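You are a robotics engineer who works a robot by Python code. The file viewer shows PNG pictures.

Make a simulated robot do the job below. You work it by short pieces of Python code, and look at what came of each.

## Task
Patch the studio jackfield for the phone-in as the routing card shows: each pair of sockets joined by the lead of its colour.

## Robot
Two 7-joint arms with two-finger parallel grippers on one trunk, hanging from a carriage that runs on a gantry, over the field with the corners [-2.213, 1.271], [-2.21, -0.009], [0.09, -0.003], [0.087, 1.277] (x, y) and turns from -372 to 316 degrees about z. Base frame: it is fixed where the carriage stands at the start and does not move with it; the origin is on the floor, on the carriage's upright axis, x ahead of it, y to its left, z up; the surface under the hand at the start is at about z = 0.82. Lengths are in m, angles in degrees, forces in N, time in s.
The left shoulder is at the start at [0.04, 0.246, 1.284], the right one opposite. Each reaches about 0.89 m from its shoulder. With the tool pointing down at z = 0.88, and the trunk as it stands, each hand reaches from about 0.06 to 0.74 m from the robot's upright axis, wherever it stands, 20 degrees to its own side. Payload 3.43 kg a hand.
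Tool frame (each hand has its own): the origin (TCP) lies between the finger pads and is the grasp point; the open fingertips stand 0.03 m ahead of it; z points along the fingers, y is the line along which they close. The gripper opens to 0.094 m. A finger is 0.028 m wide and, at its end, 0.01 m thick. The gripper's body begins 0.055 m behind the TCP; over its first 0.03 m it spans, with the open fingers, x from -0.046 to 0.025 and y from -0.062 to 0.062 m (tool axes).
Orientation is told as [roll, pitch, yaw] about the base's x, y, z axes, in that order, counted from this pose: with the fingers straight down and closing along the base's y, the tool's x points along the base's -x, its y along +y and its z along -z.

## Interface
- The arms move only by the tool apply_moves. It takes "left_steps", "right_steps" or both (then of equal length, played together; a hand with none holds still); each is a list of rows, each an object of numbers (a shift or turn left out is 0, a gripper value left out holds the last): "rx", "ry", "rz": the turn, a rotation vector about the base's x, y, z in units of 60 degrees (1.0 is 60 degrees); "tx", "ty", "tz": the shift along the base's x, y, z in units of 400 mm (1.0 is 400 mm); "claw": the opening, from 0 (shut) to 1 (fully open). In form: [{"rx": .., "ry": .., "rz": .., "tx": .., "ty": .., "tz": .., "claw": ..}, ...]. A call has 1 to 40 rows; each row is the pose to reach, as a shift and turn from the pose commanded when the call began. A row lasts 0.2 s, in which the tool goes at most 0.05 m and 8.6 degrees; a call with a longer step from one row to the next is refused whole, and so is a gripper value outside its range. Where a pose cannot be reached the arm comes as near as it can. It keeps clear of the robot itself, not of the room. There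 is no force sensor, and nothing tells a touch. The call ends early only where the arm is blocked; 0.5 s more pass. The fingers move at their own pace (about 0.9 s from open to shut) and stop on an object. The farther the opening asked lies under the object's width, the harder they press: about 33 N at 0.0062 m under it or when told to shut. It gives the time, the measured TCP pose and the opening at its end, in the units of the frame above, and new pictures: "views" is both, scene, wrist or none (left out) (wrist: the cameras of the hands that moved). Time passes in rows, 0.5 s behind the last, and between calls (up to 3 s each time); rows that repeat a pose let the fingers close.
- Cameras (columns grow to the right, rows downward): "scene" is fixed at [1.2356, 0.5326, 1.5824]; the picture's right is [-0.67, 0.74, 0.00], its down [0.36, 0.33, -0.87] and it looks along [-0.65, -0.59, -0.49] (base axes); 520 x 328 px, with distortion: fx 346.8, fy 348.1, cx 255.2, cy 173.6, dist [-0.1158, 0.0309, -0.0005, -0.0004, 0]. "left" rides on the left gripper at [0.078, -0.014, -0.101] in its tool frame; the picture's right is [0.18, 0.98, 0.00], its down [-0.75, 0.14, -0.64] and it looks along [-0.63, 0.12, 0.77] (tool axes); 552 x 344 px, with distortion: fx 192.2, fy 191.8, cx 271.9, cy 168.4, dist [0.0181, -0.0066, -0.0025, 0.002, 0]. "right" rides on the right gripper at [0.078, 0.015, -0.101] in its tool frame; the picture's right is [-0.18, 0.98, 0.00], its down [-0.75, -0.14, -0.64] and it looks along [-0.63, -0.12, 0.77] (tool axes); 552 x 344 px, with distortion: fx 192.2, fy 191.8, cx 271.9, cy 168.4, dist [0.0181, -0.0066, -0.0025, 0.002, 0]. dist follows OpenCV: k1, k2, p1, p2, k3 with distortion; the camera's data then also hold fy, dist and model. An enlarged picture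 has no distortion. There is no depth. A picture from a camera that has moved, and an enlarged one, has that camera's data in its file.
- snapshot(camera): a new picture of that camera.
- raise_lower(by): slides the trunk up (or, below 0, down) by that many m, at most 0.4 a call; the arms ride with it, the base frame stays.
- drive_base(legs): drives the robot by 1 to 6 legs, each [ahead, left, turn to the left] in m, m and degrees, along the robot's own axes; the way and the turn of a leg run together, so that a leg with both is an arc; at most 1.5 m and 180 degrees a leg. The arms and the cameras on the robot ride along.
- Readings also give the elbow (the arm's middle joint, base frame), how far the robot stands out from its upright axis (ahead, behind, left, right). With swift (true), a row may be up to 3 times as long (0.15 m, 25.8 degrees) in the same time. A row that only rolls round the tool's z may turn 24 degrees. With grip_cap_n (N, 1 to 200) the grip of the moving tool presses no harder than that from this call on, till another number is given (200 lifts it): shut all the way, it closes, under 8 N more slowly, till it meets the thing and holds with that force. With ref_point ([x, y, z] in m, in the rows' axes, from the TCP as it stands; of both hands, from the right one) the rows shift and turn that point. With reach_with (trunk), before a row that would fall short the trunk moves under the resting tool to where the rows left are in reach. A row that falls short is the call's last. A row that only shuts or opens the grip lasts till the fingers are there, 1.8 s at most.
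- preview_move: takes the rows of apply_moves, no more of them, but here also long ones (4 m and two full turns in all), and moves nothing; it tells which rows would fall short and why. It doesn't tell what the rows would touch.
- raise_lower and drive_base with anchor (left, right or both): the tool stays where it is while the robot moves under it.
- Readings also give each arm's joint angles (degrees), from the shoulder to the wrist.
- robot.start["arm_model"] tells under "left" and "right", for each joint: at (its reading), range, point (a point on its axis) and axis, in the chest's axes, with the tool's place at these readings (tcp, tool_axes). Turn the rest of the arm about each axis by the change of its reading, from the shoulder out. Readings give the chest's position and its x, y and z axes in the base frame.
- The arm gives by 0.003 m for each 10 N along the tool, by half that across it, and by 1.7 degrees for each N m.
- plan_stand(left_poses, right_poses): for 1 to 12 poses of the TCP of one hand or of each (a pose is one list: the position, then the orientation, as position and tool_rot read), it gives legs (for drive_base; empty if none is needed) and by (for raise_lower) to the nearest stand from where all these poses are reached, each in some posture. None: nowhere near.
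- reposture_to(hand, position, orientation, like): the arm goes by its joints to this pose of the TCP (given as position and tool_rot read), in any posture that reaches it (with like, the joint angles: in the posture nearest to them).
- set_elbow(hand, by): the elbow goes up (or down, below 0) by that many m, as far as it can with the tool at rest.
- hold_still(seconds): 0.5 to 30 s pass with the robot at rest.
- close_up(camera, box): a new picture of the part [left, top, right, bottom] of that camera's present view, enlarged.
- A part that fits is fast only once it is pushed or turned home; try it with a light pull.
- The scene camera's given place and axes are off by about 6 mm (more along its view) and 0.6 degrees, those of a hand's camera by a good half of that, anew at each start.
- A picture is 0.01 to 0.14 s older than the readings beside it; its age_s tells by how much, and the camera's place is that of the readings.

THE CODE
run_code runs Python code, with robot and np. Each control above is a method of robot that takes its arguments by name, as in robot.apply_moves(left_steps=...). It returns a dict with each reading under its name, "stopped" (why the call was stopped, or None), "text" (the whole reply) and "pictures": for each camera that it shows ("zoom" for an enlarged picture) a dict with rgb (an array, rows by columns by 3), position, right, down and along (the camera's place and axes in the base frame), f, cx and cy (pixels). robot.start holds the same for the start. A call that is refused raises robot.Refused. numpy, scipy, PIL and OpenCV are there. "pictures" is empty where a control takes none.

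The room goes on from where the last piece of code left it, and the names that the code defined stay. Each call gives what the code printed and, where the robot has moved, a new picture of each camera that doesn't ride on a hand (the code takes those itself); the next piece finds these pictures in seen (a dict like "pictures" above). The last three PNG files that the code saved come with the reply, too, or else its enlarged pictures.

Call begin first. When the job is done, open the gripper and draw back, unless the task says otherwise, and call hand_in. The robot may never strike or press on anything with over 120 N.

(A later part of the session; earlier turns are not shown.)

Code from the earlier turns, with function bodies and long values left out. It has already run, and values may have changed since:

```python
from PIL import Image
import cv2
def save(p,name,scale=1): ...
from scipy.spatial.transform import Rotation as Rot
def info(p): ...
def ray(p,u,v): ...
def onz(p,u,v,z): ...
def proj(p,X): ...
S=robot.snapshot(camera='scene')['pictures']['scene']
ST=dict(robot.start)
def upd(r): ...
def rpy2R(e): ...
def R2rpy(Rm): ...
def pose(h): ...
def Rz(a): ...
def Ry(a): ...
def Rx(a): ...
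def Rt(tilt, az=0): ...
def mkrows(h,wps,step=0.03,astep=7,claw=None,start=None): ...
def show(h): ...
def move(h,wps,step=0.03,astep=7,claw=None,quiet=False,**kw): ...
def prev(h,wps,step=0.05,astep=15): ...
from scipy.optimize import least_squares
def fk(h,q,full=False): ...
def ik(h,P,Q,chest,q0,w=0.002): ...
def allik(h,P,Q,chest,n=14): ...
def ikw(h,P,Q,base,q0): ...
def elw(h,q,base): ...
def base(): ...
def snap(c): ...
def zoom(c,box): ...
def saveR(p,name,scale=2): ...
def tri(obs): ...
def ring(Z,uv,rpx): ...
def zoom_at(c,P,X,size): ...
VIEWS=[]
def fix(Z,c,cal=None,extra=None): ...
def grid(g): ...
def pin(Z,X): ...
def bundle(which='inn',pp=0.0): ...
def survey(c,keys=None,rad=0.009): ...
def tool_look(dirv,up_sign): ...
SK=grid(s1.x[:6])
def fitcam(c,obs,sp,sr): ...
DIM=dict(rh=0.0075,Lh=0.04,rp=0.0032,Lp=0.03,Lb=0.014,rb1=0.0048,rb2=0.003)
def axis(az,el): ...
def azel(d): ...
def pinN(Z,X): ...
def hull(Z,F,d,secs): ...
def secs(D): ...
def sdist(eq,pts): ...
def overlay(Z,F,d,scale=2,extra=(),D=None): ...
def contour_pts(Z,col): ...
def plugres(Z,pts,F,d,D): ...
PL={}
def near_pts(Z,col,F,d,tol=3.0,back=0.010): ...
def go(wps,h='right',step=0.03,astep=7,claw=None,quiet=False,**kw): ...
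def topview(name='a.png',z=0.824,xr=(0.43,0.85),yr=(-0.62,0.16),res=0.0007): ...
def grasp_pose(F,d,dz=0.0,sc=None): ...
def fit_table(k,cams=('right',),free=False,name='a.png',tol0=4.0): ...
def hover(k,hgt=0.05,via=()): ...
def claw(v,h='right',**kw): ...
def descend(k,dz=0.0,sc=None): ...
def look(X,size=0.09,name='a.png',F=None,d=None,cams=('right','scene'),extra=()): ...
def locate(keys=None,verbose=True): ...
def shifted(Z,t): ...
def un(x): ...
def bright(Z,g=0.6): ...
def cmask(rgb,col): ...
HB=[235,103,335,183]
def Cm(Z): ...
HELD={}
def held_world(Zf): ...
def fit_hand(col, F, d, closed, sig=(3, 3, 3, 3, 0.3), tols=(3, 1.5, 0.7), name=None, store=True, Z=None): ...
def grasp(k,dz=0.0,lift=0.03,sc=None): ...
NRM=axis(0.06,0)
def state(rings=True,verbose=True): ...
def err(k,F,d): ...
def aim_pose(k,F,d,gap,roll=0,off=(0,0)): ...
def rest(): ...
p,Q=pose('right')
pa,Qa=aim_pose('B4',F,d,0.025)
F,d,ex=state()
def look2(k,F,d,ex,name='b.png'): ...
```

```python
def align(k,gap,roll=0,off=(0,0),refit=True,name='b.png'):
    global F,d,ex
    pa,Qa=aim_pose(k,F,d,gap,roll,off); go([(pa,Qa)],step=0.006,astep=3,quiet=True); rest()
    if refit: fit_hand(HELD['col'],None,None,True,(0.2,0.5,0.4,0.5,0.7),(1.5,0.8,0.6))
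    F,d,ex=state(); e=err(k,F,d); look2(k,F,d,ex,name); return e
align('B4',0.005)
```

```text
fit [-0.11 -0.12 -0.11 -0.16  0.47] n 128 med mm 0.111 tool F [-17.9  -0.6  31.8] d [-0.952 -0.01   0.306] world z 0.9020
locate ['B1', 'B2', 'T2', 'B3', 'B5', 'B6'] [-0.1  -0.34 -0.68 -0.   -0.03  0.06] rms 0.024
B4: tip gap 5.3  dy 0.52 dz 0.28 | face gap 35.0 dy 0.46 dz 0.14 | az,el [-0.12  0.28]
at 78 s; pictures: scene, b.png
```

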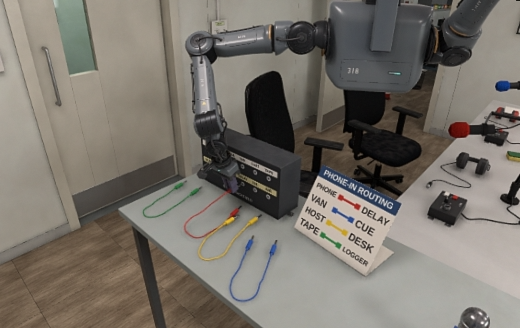

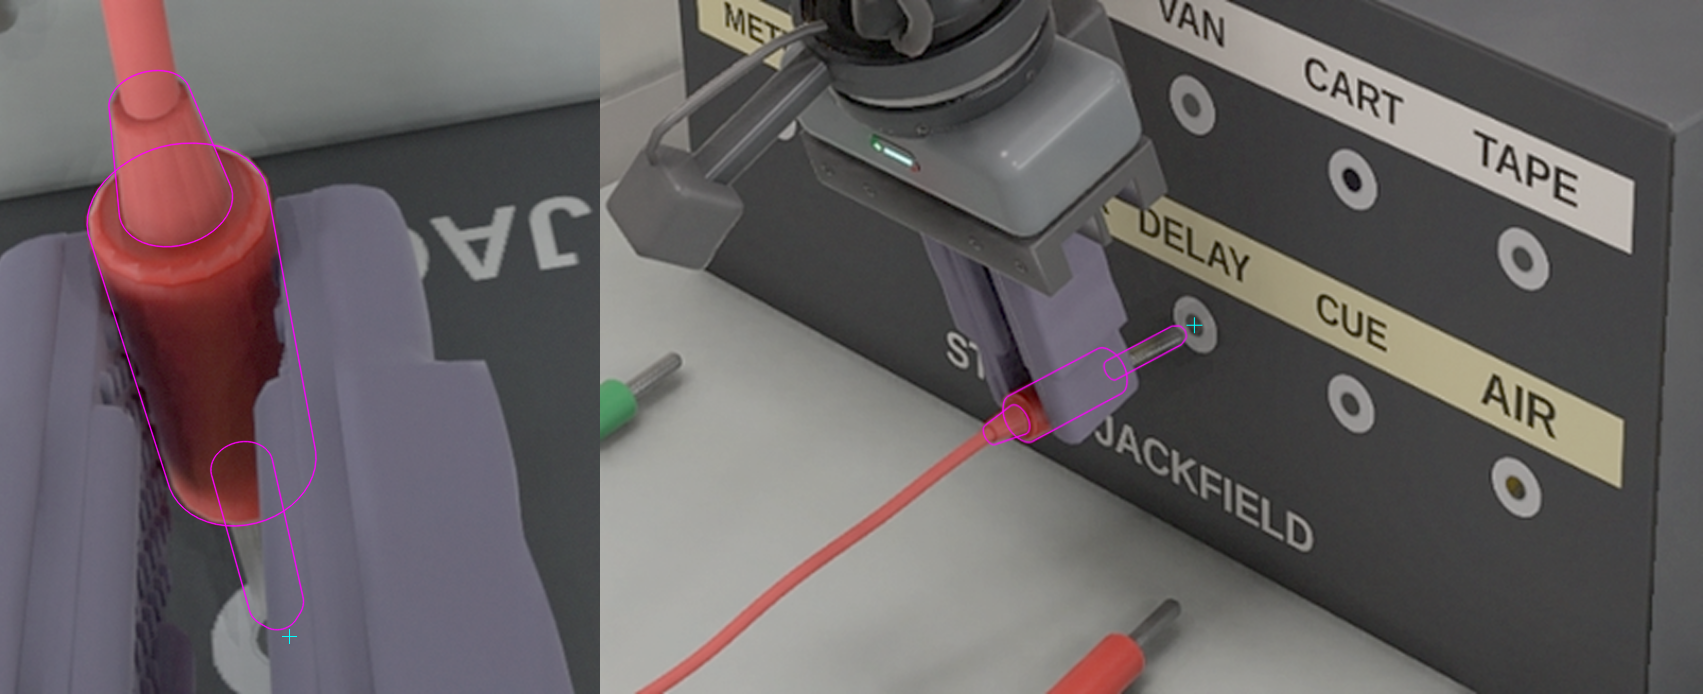

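```python
def tipview(k,F,d,name='c.png'):
    Sf=fix(S,'scene'); Z=fix(zoom_at('scene',Sf,SK[k]-NRM*0.02,0.05),'scene'); u=pin(Z,SK[k]-NRM*0.025)[0].round().astype(int); K=6
    a=overlay(bright(Z),None,None,K); b=overlay(bright(Z),F,d,K,[SK[k]])
    sl=(slice(max(0,(u[1]-50)*K),(u[1]+50)*K),slice(max(0,(u[0]-70)*K),(u[0]+60)*K))
    Image.fromarray(np.hstack([a[sl],b[sl]])).save(name)
tipview('B4',F,d)
```

```text
at 78 s; pictures: c.png
```

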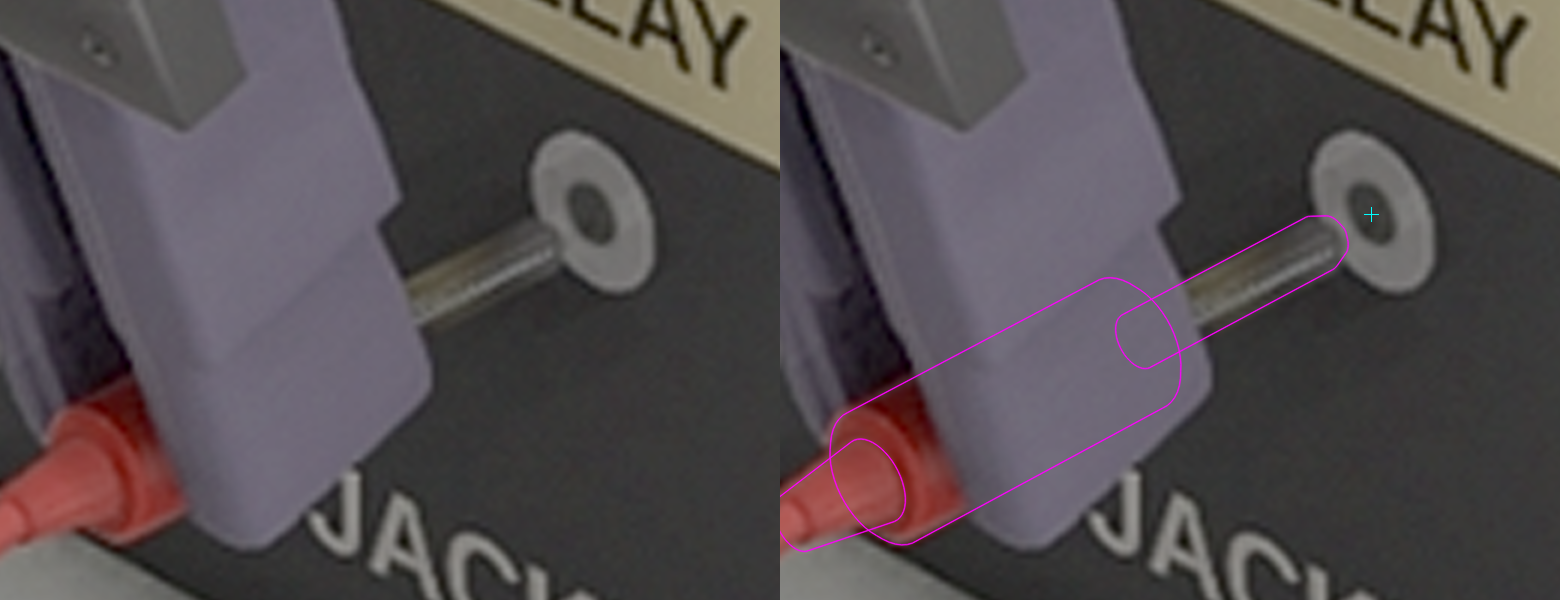

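```python
def push(k,dx,dy=0,dz=0,step=0.002,name='b.png',sig=(1.5,0.5,0.5,0.5,1.0)):
    global F,d,ex
    p,Q=pose('right'); go([(p+NRM*dx/1000+np.array([0,dy,dz])/1000,Q)],step=step,quiet=True); rest()
    fit_hand(HELD['col'],None,None,True,sig,(1.5,0.8,0.6))
    F,d,ex=state(); e=err(k,F,d); look2(k,F,d,ex,name); return e
e=push('B4',12,-0.5,0,name='a.png')
if e[0]<-5: e=push('B4',12)
```

```text
fit [-1.06  0.16  0.81  0.14 -0.1 ] n 129 med mm 0.053 tool F [-17.6  -0.5  30.2] d [-0.952 -0.01   0.307] world z 0.9030
locate ['B1', 'B2', 'T2', 'B3', 'B5', 'B6'] [ 0.72 -0.84 -0.45 -0.03 -0.05  0.08] rms 0.019
B4: tip gap -6.0  dy 0.12 dz 1.46 | face gap 23.7 dy 0.05 dz 1.31 | az,el [-0.13  0.28]
fit [ 0.24  0.1  -0.15  0.29 -0.21] n 127 med mm 0.078 tool F [-16.8  -0.4  32.6] d [-0.95  -0.005  0.311] world z 0.9025
locate ['B1', 'B2', 'T2', 'B3', 'B5', 'B6'] [-0.8  -0.06 -0.29  0.01  0.01  0.12] rms 0.013
B4: tip gap -14.8  dy -0.10 dz 1.08 | face gap 14.9 dy -0.06 dz 1.09 | az,el [ 0.09 -0.01]
at 82 s; pictures: scene, a.png, b.png
```

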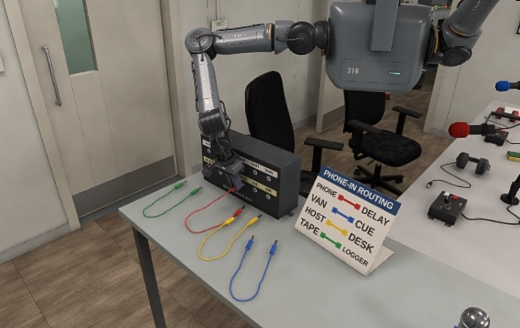

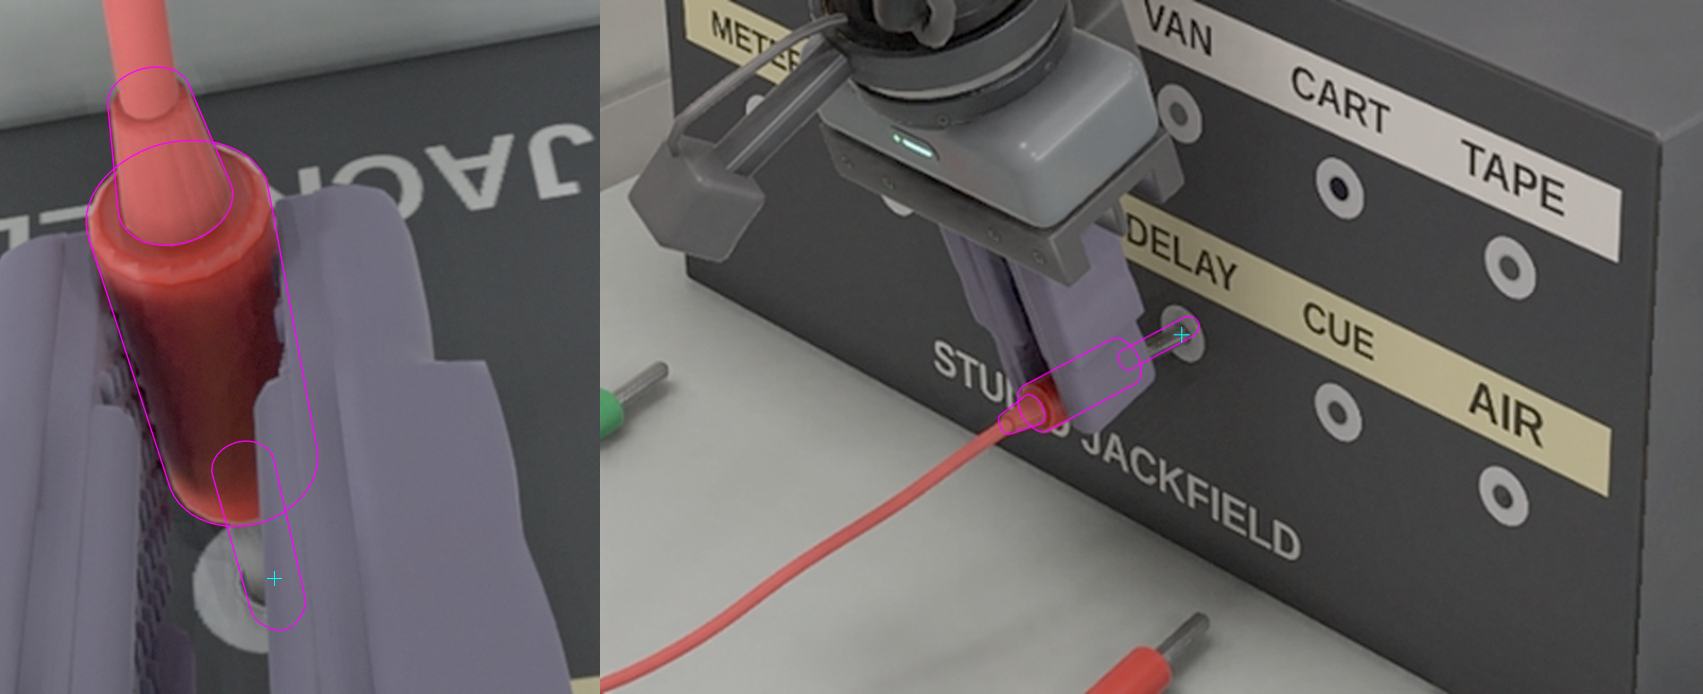

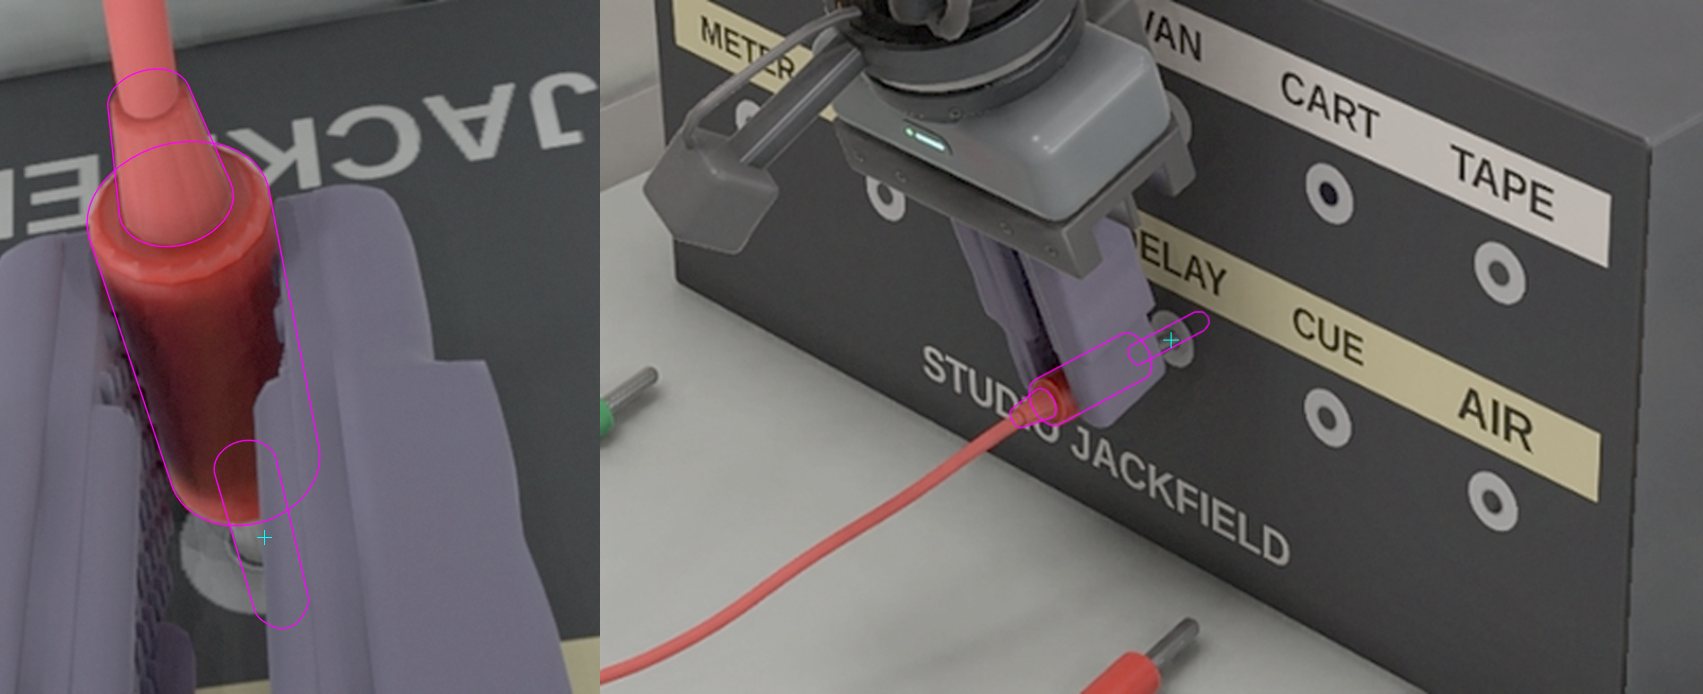

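```python
e=push('B4',13,name='a.png',sig=(0.5,0.5,0.3,0.5,1.0)); print(ST['right_position'],ST['right_tool_rot'])
e=push('B4',4,sig=(0.5,0.5,0.3,0.5,1.0)); print(ST['right_position'],ST['right_tool_rot'])
```

```text
fit [-0.11  0.   -0.04 -0.11  0.41] n 131 med mm 0.122 tool F [-16.   -0.5  32.4] d [-0.954 -0.004  0.301] world z 0.9027
locate ['B1', 'B2', 'T2', 'B3', 'B5', 'B6'] [-0.26  0.27  0.35 -0.06 -0.06  0.02] rms 0.022
B4: tip gap -18.9  dy 0.03 dz 1.18 | face gap 10.8 dy -0.03 dz 1.80 | az,el [-0.11 -1.2 ]
[0.4814, -0.2714, 0.9293] [-0.4, -16.4, -179.8]
fit [-0.15 -0.14  0.1  -0.22  0.39] n 129 med mm 0.093 tool F [-18.    1.1  32.5] d [-0.955 -0.008  0.296] world z 0.9015
locate ['B1', 'B2', 'T2', 'B3', 'B5', 'B6', 'T6'] [ 1.48  0.88  0.9   0.04 -0.    0.04] rms 0.022
B4: tip gap -27.2  dy 0.36 dz 1.36 | face gap 2.5 dy 0.21 dz 1.33 | az,el [-0.28  0.06]
[0.4737, -0.2703, 0.9272] [-0.5, -17.3, -179.7]
at 85 s; pictures: scene, a.png, b.png
```

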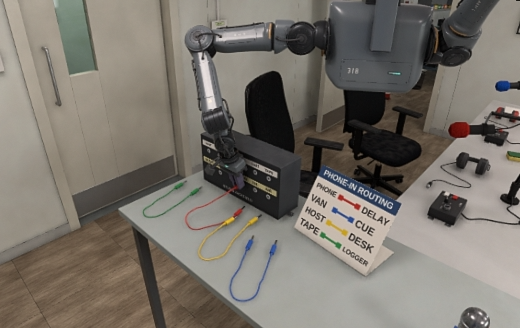

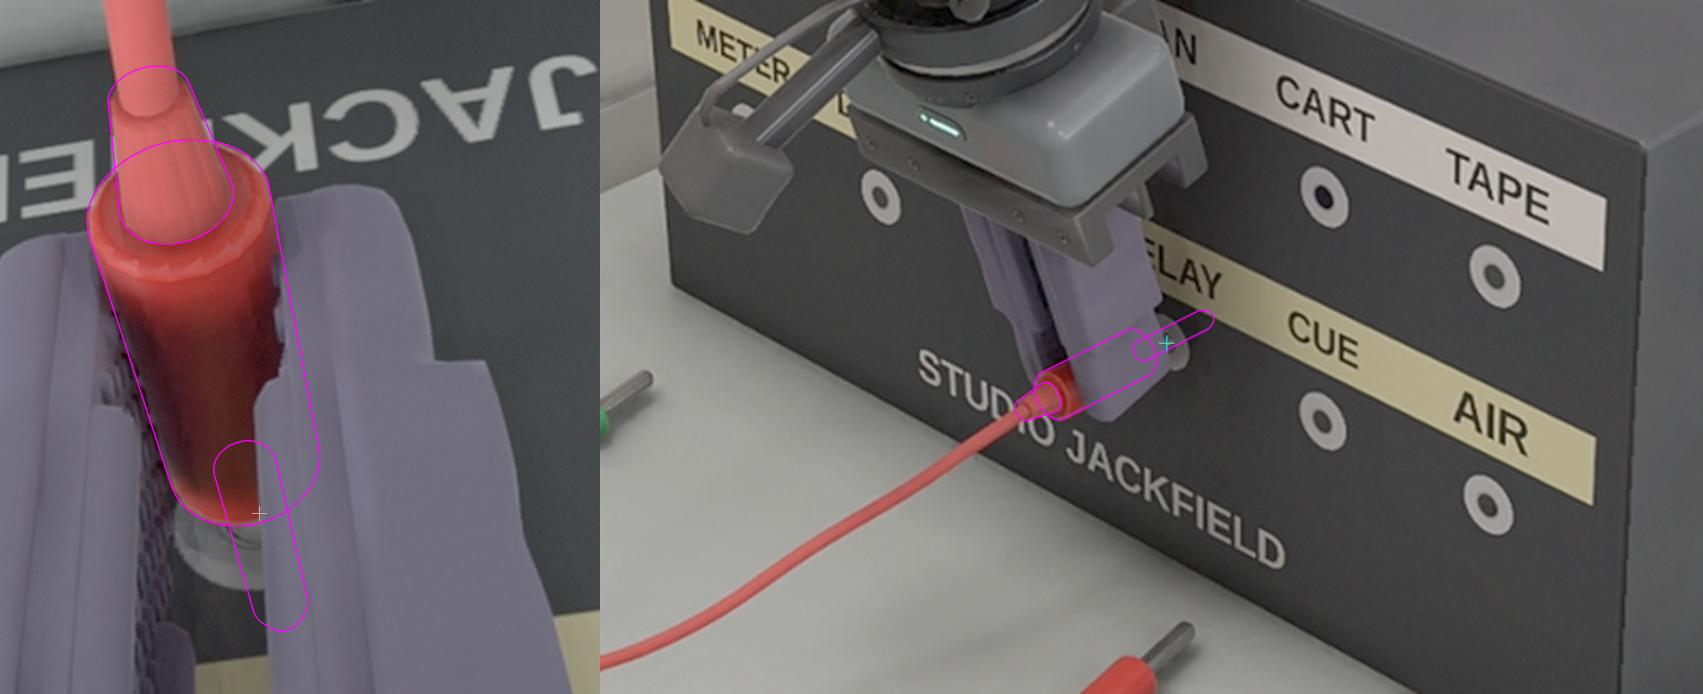

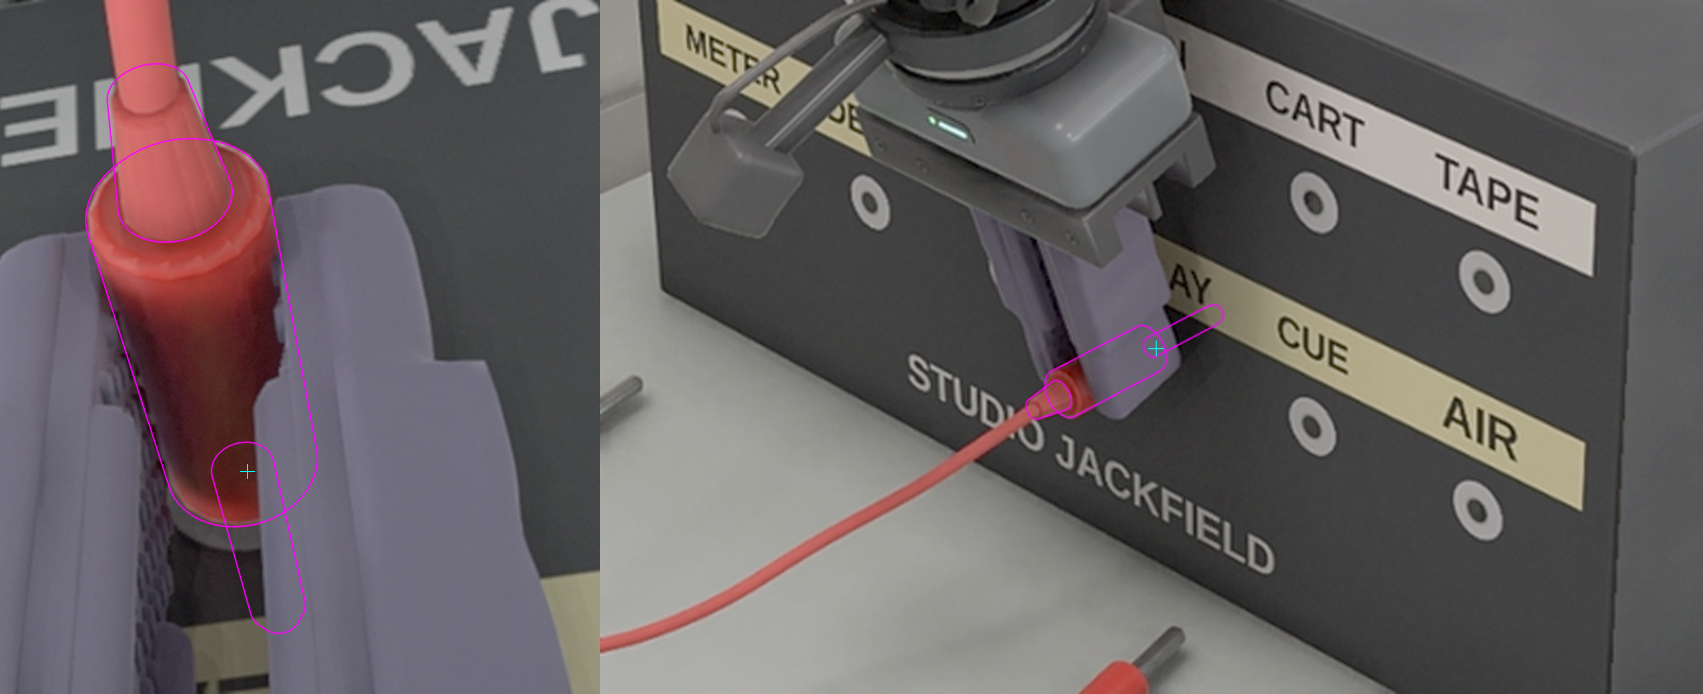

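```python
def truegap(k,F):
    # slide the fitted face along the line of sight onto the socket's axis height
    c=fix(snap('right'),'right')['position']; v=F-c; G=F+v*(SK[k][2]-F[2])/v[2]; return (G-SK[k])[0]*1000
SG=(0.5,0.5,0.3,0.5,1.0)
print('gap',truegap('B4',F))
for dx in (3,-8,-4):
    e=push('B4',dx,sig=SG); print('   gap %.2f'%truegap('B4',F),ST['right_position'],ST['right_tool_rot'])
```

```text
gap 0.6660964408145564
fit [-0.22  0.1   0.09  0.22  0.23] n 129 med mm 0.05 tool F [-17.3   2.   32. ] d [-0.957 -0.004  0.291] world z 0.9029
locate ['B1', 'B2', 'T2', 'B3', 'B5', 'B6', 'T6'] [ 0.27  0.99 -0.22  0.02 -0.02  0.01] rms 0.024
B4: tip gap -28.5  dy 0.07 dz 1.62 | face gap 1.2 dy 0.05 dz 1.53 | az,el [-0.05  0.17]
   gap -0.86 [0.4727, -0.2697, 0.9284] [-0.5, -17.1, -179.7]
fit [-0.02 -0.04  0.09 -0.11 -0.45] n 129 med mm 0.076 tool F [-16.    1.6  32.3] d [-0.953 -0.008  0.301] world z 0.9021
locate ['B1', 'B2', 'T2', 'B3', 'B5', 'B6', 'T6'] [-0.72  0.79  0.17 -0.03  0.04  0.06] rms 0.026
B4: tip gap -28.6  dy 0.20 dz 1.43 | face gap 1.1 dy 0.10 dz 1.27 | az,el [-0.19  0.3 ]
   gap -0.65 [0.4729, -0.2697, 0.928] [-0.6, -17.8, -179.6]
fit [-0.12  0.03  0.09  0.06  0.02] n 129 med mm 0.06 tool F [-17.6   2.2  30.8] d [-0.954 -0.005  0.3  ] world z 0.9030
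locate ['B1', 'B2', 'T2', 'B3', 'B5', 'B6', 'T6'] [ 0.62  1.52 -0.8   0.1   0.    0.03] rms 0.023
B4: tip gap -28.4  dy 0.09 dz 1.66 | face gap 1.3 dy 0.07 dz 1.13 | az,el [-0.04  1.03]
   gap -0.33 [0.473, -0.2701, 0.9266] [-0.6, -18.5, -179.6]
at 89 s; pictures: scene, b.png
```

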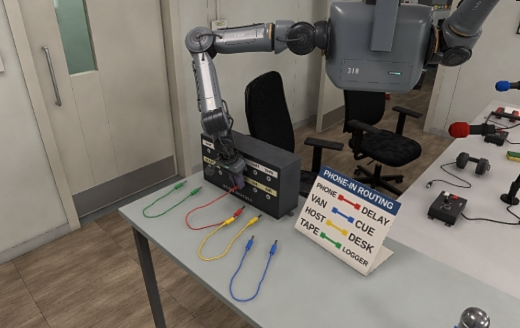

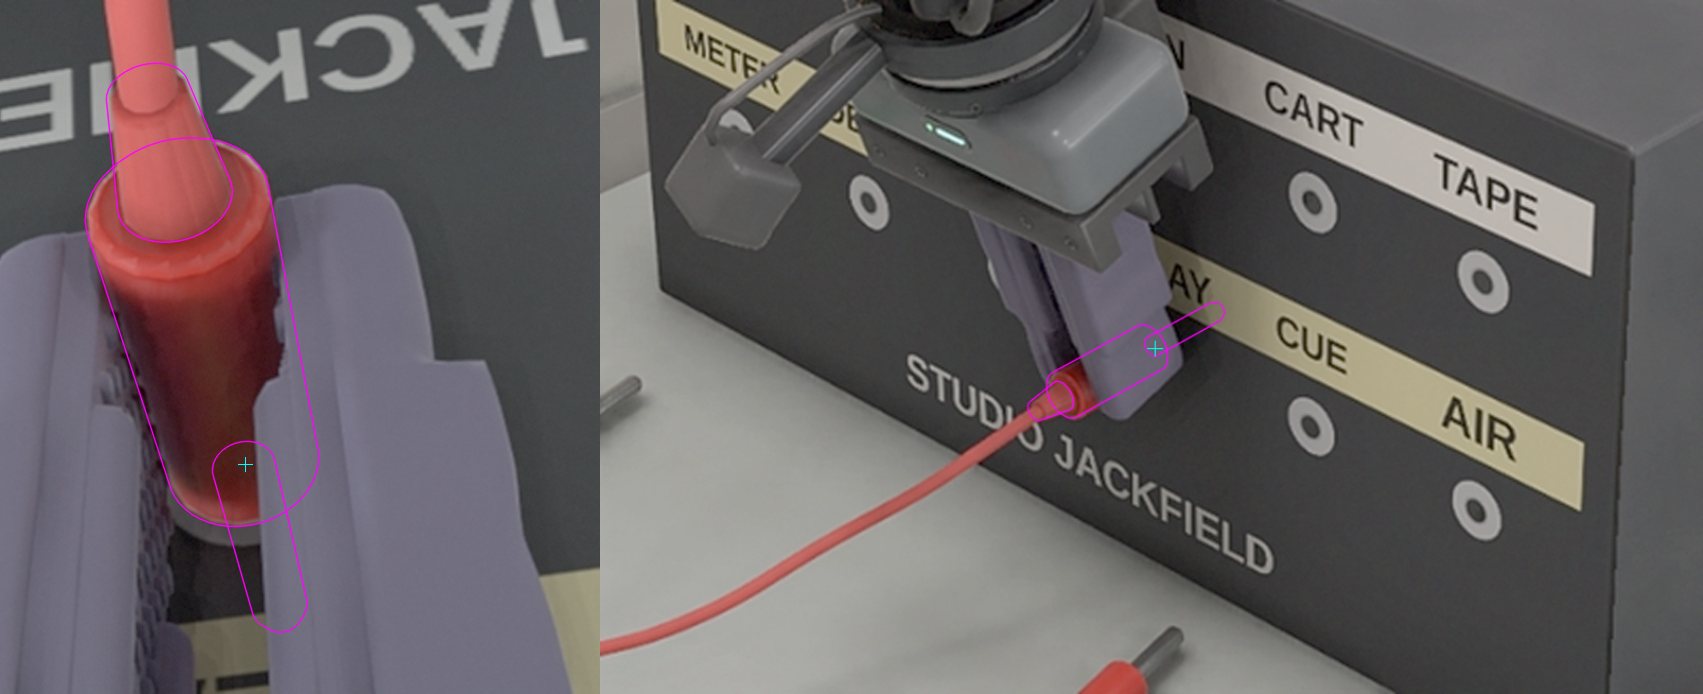

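```python
for dx in (15,-12):
    e=push('B4',dx,sig=SG); print('   gap %.2f'%truegap('B4',F),ST['right_position'],ST['right_tool_rot'])
```

```text
fit [-0.19  0.04  0.08 -0.03 -0.01] n 130 med mm 0.041 tool F [-16.8   1.2  31. ] d [-0.954 -0.005  0.3  ] world z 0.9038
locate ['B1', 'B2', 'T2', 'B3', 'B5', 'B6', 'T6'] [ 0.2   0.42 -0.91 -0.02 -0.07  0.03] rms 0.023
B4: tip gap -28.8  dy 0.12 dz 1.65 | face gap 0.9 dy 0.05 dz 1.60 | az,el [-0.14  0.09]
   gap -1.26 [0.4719, -0.2698, 0.9282] [-0.3, -17.6, -179.8]
fit [-0.04 -0.05  0.09 -0.11 -0.38] n 131 med mm 0.058 tool F [-16.1   0.9  32.4] d [-0.952 -0.008  0.307] world z 0.9027
locate ['B1', 'B2', 'T2', 'B3', 'B5', 'B6', 'T6'] [-0.14  0.67 -0.25 -0.02 -0.02  0.05] rms 0.024
B4: tip gap -28.8  dy 0.22 dz 1.49 | face gap 0.9 dy 0.08 dz 1.28 | az,el [-0.26  0.41]
   gap -0.86 [0.4724, -0.2704, 0.9284] [-0.6, -18.3, -179.7]
at 94 s; pictures: scene, b.png
```

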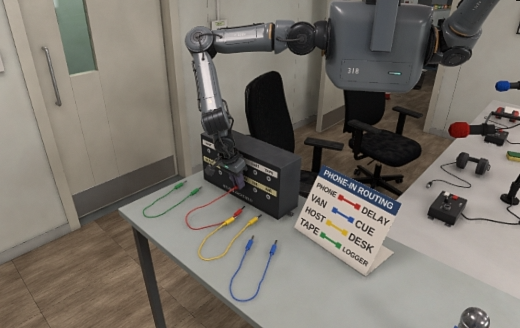

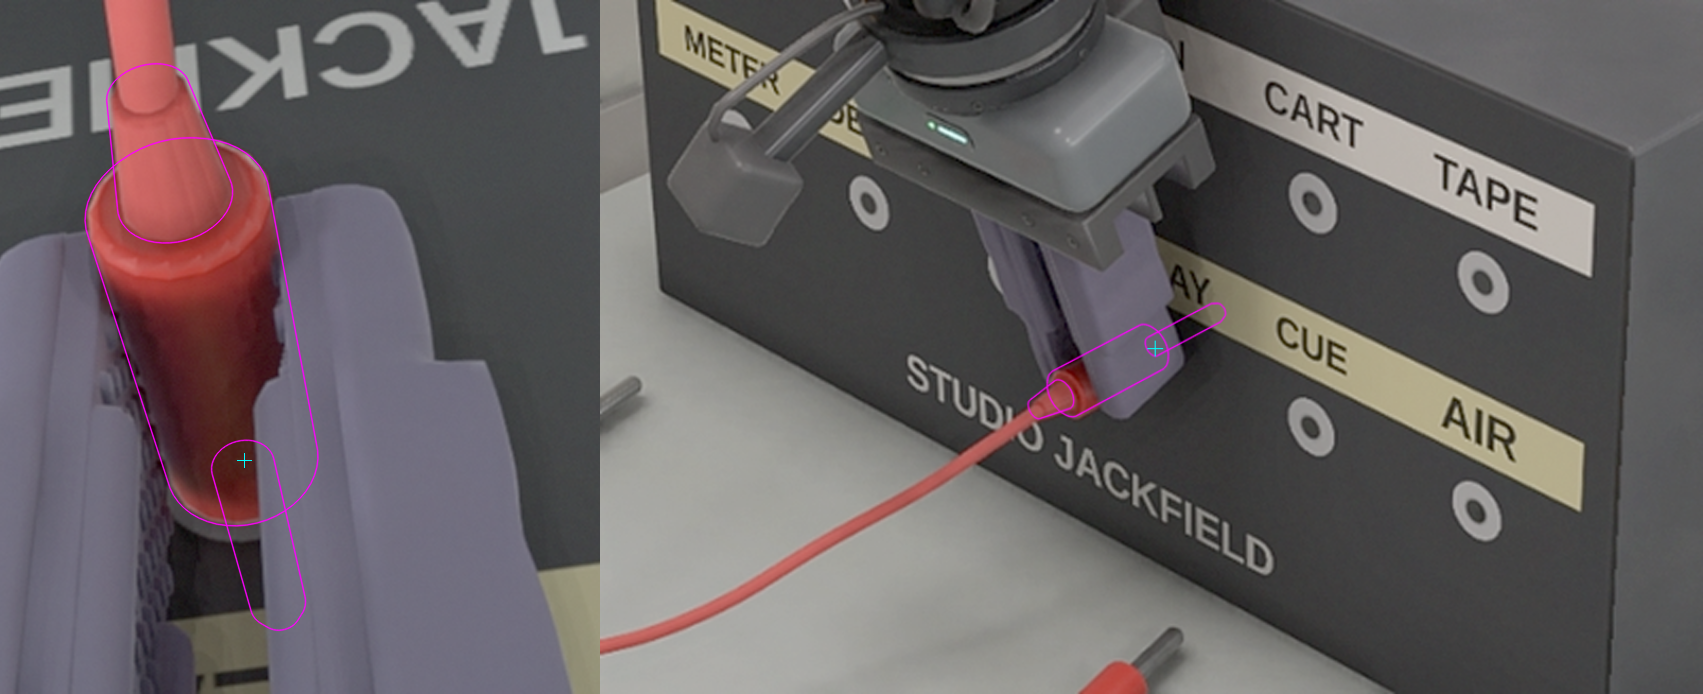

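```python
def release(w=0.33,up=0.06):
    claw(w); p,Q=pose('right'); u=-Q[:,2]
    go([(p+u*0.025,Q),(p+u*up+[0.01,0,0],Q)],step=0.012,quiet=True); rest()
def seat(k,name='c.png'):
    Sf=fix(S,'scene'); Z=fix(zoom_at('scene',Sf,SK[k]-NRM*0.02,0.05),'scene'); u=pin(Z,SK[k]-NRM*0.025)[0].round().astype(int); K=5
    a=overlay(bright(Z),None,None,K); b=overlay(bright(Z),SK[k],NRM,K)
    sl=(slice(max(0,(u[1]-50)*K),(u[1]+50)*K),slice(max(0,(u[0]-70)*K),(u[0]+70)*K))
    Image.fromarray(np.hstack([a[sl],b[sl]])).save(name)
release()
go([([0.50,-0.29,1.09],Rt(5,0))]); rest()
Pf,ex,n=locate(); Z=fix(zoom_at('right',Pf,SK['B4']-NRM*0.015,0.06),'right',None,ex); Image.fromarray(overlay(bright(Z),SK['B4'],NRM,2)).save('b.png')
seat('B4'); topview('a.png')
```

```text
right p [0.5001, -0.2893, 1.0894] rot [0.0, -4.8, -179.7] w 0.0313 j [17.8, 120.1, -59.4, 135.7, -45.6, 0.5, -31.2] el [0.406, -0.4474, 1.5671] chest 1.4208 stop None
locate ['B1', 'T1', 'B2', 'T2', 'B3', 'T4', 'B5', 'T5', 'B6', 'T6'] [ 0.42  0.32 -0.62 -0.1  -0.04  0.07] rms 0.028
at 98 s; pictures: scene, b.png, c.png, a.png
```

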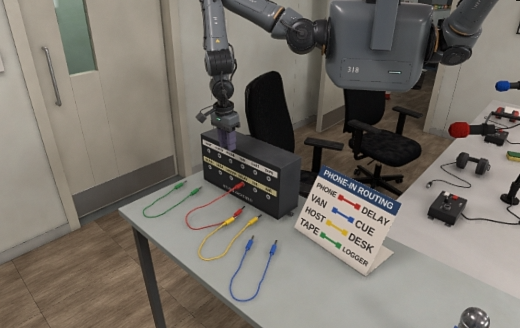

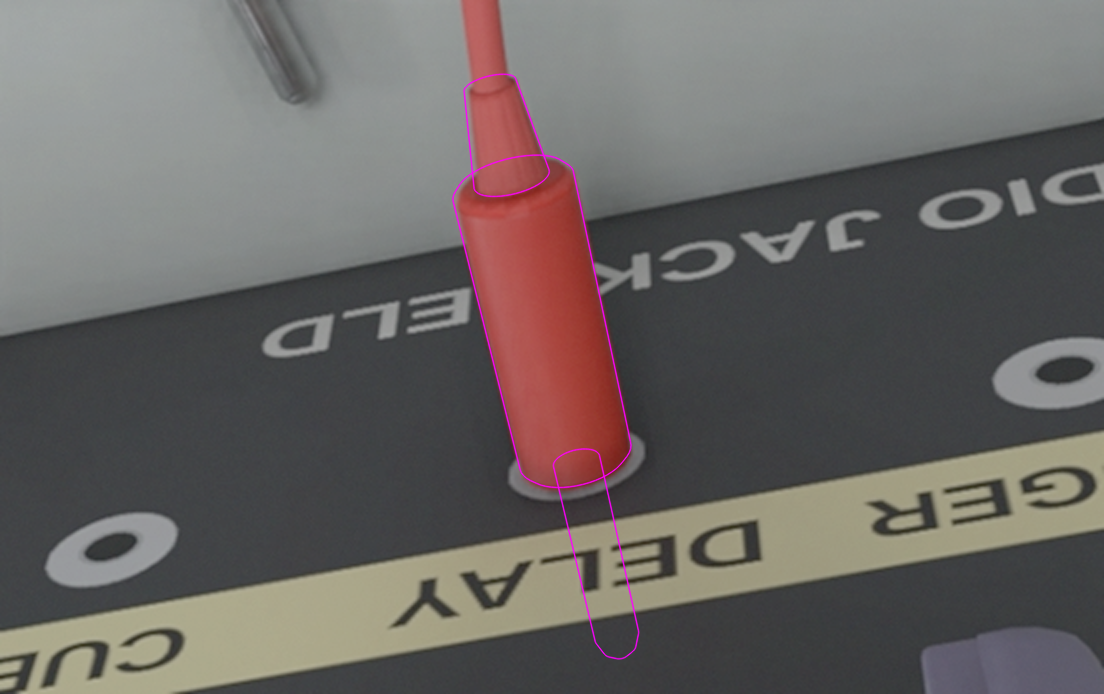

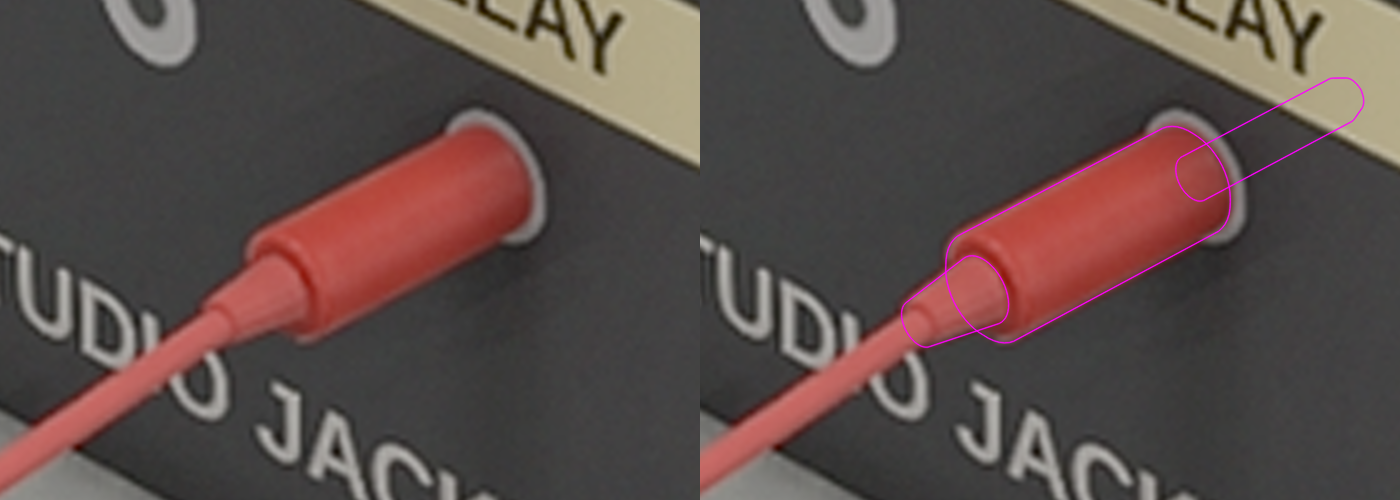

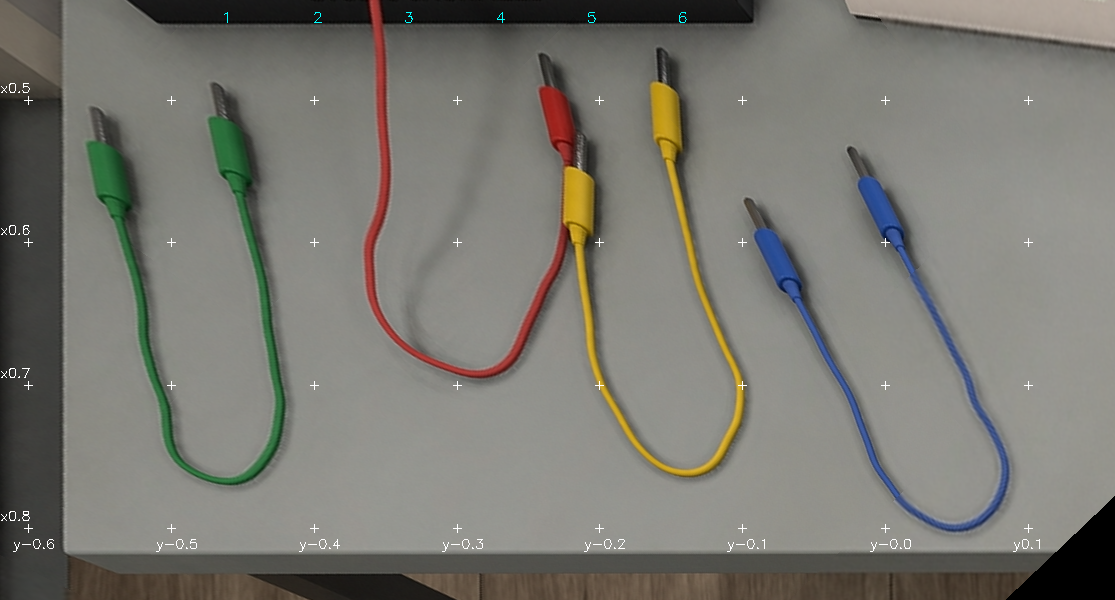

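```python
TILT=22
def fit_hand(col,F,d,closed,sig=(3,3,3,3,0.3),tols=(3,1.5,0.7),name=None,store=True,Z=None):
    Z=Z or fix(zoom('right',HB),'right')
    if F is None: F,d=held_world(Z)
    p,Q=pose('right'); e2=Q[:,1]-d*(Q[:,1]@d); e2/=np.linalg.norm(e2); e3=np.cross(d,e2); e3*=np.sign(-e3@Q[:,2])
    a=cv2.GaussianBlur(np.asarray(Z['rgb']).astype(np.float32),(0,0),1.0)
    fm=cv2.dilate(((a[...,0]>=a[...,1]-1)&(a[...,2]-a[...,1]>5)&(a[...,2]>=a[...,0])).astype(np.uint8),np.ones((9,9),np.uint8))
    def un(x):
        dd=d+e2*np.radians(x[3])+e3*np.radians(x[4]); dd/=np.linalg.norm(dd)
        return F-0.024*d+(d*x[0]+e2*x[1]+e3*x[2])/1000+0.024*dd,dd
    x=np.zeros(6); sg=np.r_[sig,0.3 if closed else 0.01]
    for tol in tols:
        F_,d_=un(x); pts=near_pts(Z,col,F_,d_,tol,0.009)
        pts=pts[fm[pts[:,1].round().astype(int),pts[:,0].round().astype(int)]==0]
        if closed:
            A_=pin(Z,F_)[0]; B_=pin(Z,F_-d_*DIM['Lh'])[0]; t=((pts-A_)@(B_-A_))/((B_-A_)@(B_-A_)); pts=pts[(t>0.97)|(t<-0.12)]
        def res(x):
            r=(plugres(Z,pts,*un(x),DIM)-x[5])/0.25
            return np.r_[np.sign(r)*np.sqrt(np.log1p(r*r)),x/sg]
        s=least_squares(res,x); x=s.x
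    F_,d_=un(x); C=Cm(Z)
    if store: HELD.update(Fc=C.T@(F_-Z['position']),dc=C.T@d_,col=col)
    print('fit',x.round(2),'n',len(pts),'med',(np.median(np.abs(s.fun[:-6]))*0.25).round(2),'Fc',(C.T@(F_-Z['position'])*1000).round(1),'tool F',(Q.T@(F_-p)*1000).round(1),'tilt %.1f'%np.degrees(np.arcsin(d_@Q[:,2])))
    im=overlay(bright(Z),F_,d_,2)
    for q in pts[::2]: cv2.circle(im,tuple(((q+.5)*2-.5).round().astype(int).tolist()),1,(0,255,255),-1)
    im=im[:,200:800]; HELD['im']=im
    if name: Image.fromarray(im).save(name)
    return im
SG=(0.08,0.3,0.08,0.4,1.0); TL=(1.5,0.8,0.6)
def refit(sig=None): return fit_hand(HELD['col'],None,None,True,sig or SG,TL)
def grasp(k,dz=0.0,lift=0.03,sc=None,sig=(3,3,3,3,0.2)):
    descend(k,dz,sc); rest(); col=PL[k]['col']
    i1=fit_hand(col,PL[k]['F'],PL[k]['d'],False,sig)
    claw(0.0); upd(robot.hold_still(seconds=0.6)); print('width',ST['right_width'])
    i2=fit_hand(col,None,None,True,(0.1,2,0.2,2,0.4),(2,1.0,0.6))
    assert 0.012<ST['right_width']<0.0155
    p,Q=pose('right'); go([(p+[0,0,lift],Q)],step=0.01,quiet=True); rest()
    i3=refit()
    Image.fromarray(np.hstack([i1,i2,i3])).save('a.png')
def align(k,gap,roll=0,off=(0,0),name='b.png'):
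    global F,d,ex
    pa,Qa=aim_pose(k,F,d,gap,roll,off); go([(pa,Qa)],step=0.006,astep=3,quiet=True); rest()
    refit(); F,d,ex=state(); e=err(k,F,d); look2(k,F,d,ex,name); return e
PL['g2'].update(F=np.array([0.522,-0.461,0.8287]),d=axis(13,0))
g,Q=grasp_pose(PL['g2']['F'],PL['g2']['d'])
hover('g2',0.035,[([0.56,-0.42,1.0],Q)]); fit_table('g2',('right','scene'))
```

```text
right p [0.5536, -0.456, 0.891] rot [-0.3, -22.0, -167.2] w 0.0343 j [0.9, 82.9, -52.7, 72.0, -60.2, 11.0, -82.0] el [0.4637, -0.4377, 1.3555] chest 1.4209 stop None
g2 F [ 0.5215 -0.4576  0.8287] az,el [11.8  0. ] moved mm [-0.5  3.4 -0. ] med 0.64 [168, 38]
at 101 s; pictures: scene, a.png
```

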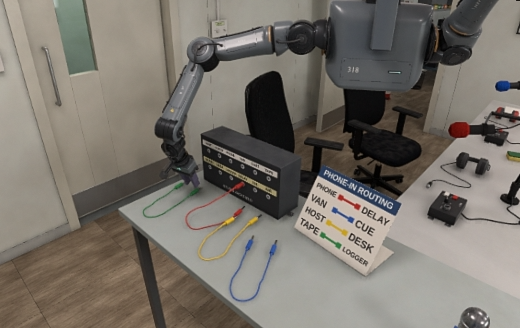

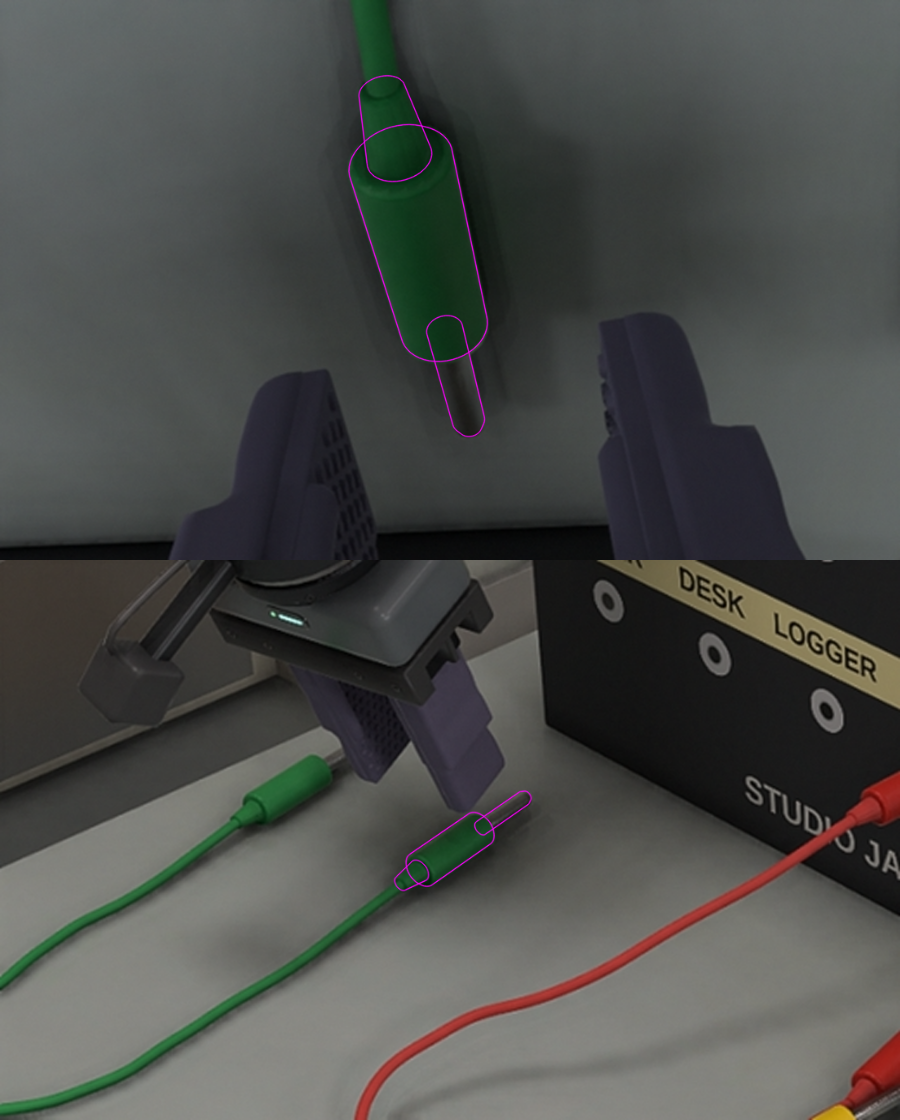

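```python
SC=0.0338
grasp('g2')
def bring(k,gap=0.02,roll=0,via=None,step=0.015):
    global F,d,ex
    F,d,ex=state(False); p,Q=pose('right'); pa,Qa=aim_pose(k,F,d,gap,roll)
    w=via(p,Q,pa,Qa) if via else [(np.array([p[0],p[1],pa[2]]),Q)]
    go(w+[(pa+[0.012,0,0],Qa),(pa,Qa)],step=step,astep=5); rest()
    refit((0.2,0.5,0.2,0.7,2.0)); F,d,ex=state(); err(k,F,d); look2(k,F,d,ex)
bring('B3')
```

```text
right p [0.5542, -0.4481, 0.8541] rot [0.2, -21.7, -168.4] w 0.0343 j [3.5, 76.4, -53.2, 64.8, -61.0, 8.3, -84.5] el [0.4611, -0.4285, 1.3179] chest 1.4209 stop None
target [ 0.5529 -0.4511  0.8549]
fit [-0.6  -0.82  0.08  0.11  0.15 -0.01] n 410 med 0.16 Fc [  6.6 -10.1 170.2] tool F [-21.6   1.7  35.9] tilt 21.4
width 0.0132
fit [ 0.08 -0.53  0.48 -0.31  0.19  0.04] n 100 med 0.07 Fc [  6.   -9.5 170.1] tool F [-21.9   1.   35.4] tilt 21.3
fit [-0.01 -0.03 -0.    0.06  1.16 -0.17] n 101 med 0.07 Fc [  6.1  -9.1 169.8] tool F [-22.3  -0.6  37. ] tilt 20.1
right p [0.5279, -0.336, 0.9264] rot [-0.2, -20.3, -179.7] w 0.0132 j [0.9, 89.2, -49.6, 97.3, -57.1, 6.9, -50.4] el [0.4664, -0.4426, 1.3936] chest 1.4209 stop None
fit [ 0.01 -0.03  0.02 -0.1   0.12 -0.19] n 98 med 0.06 Fc [  6.   -9.  169.8] tool F [-21.1   0.1  35.9] tilt 19.9
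locate ['B1', 'B2', 'B5', 'B6', 'T6'] [-0.5  -0.07 -0.05  0.05 -0.03  0.02] rms 0.02
B3: tip gap 20.1  dy -1.41 dz -0.66 | face gap 49.8 dy -1.35 dz -0.83 | az,el [0.11 0.33]
at 110 s; pictures: scene, a.png, b.png
```

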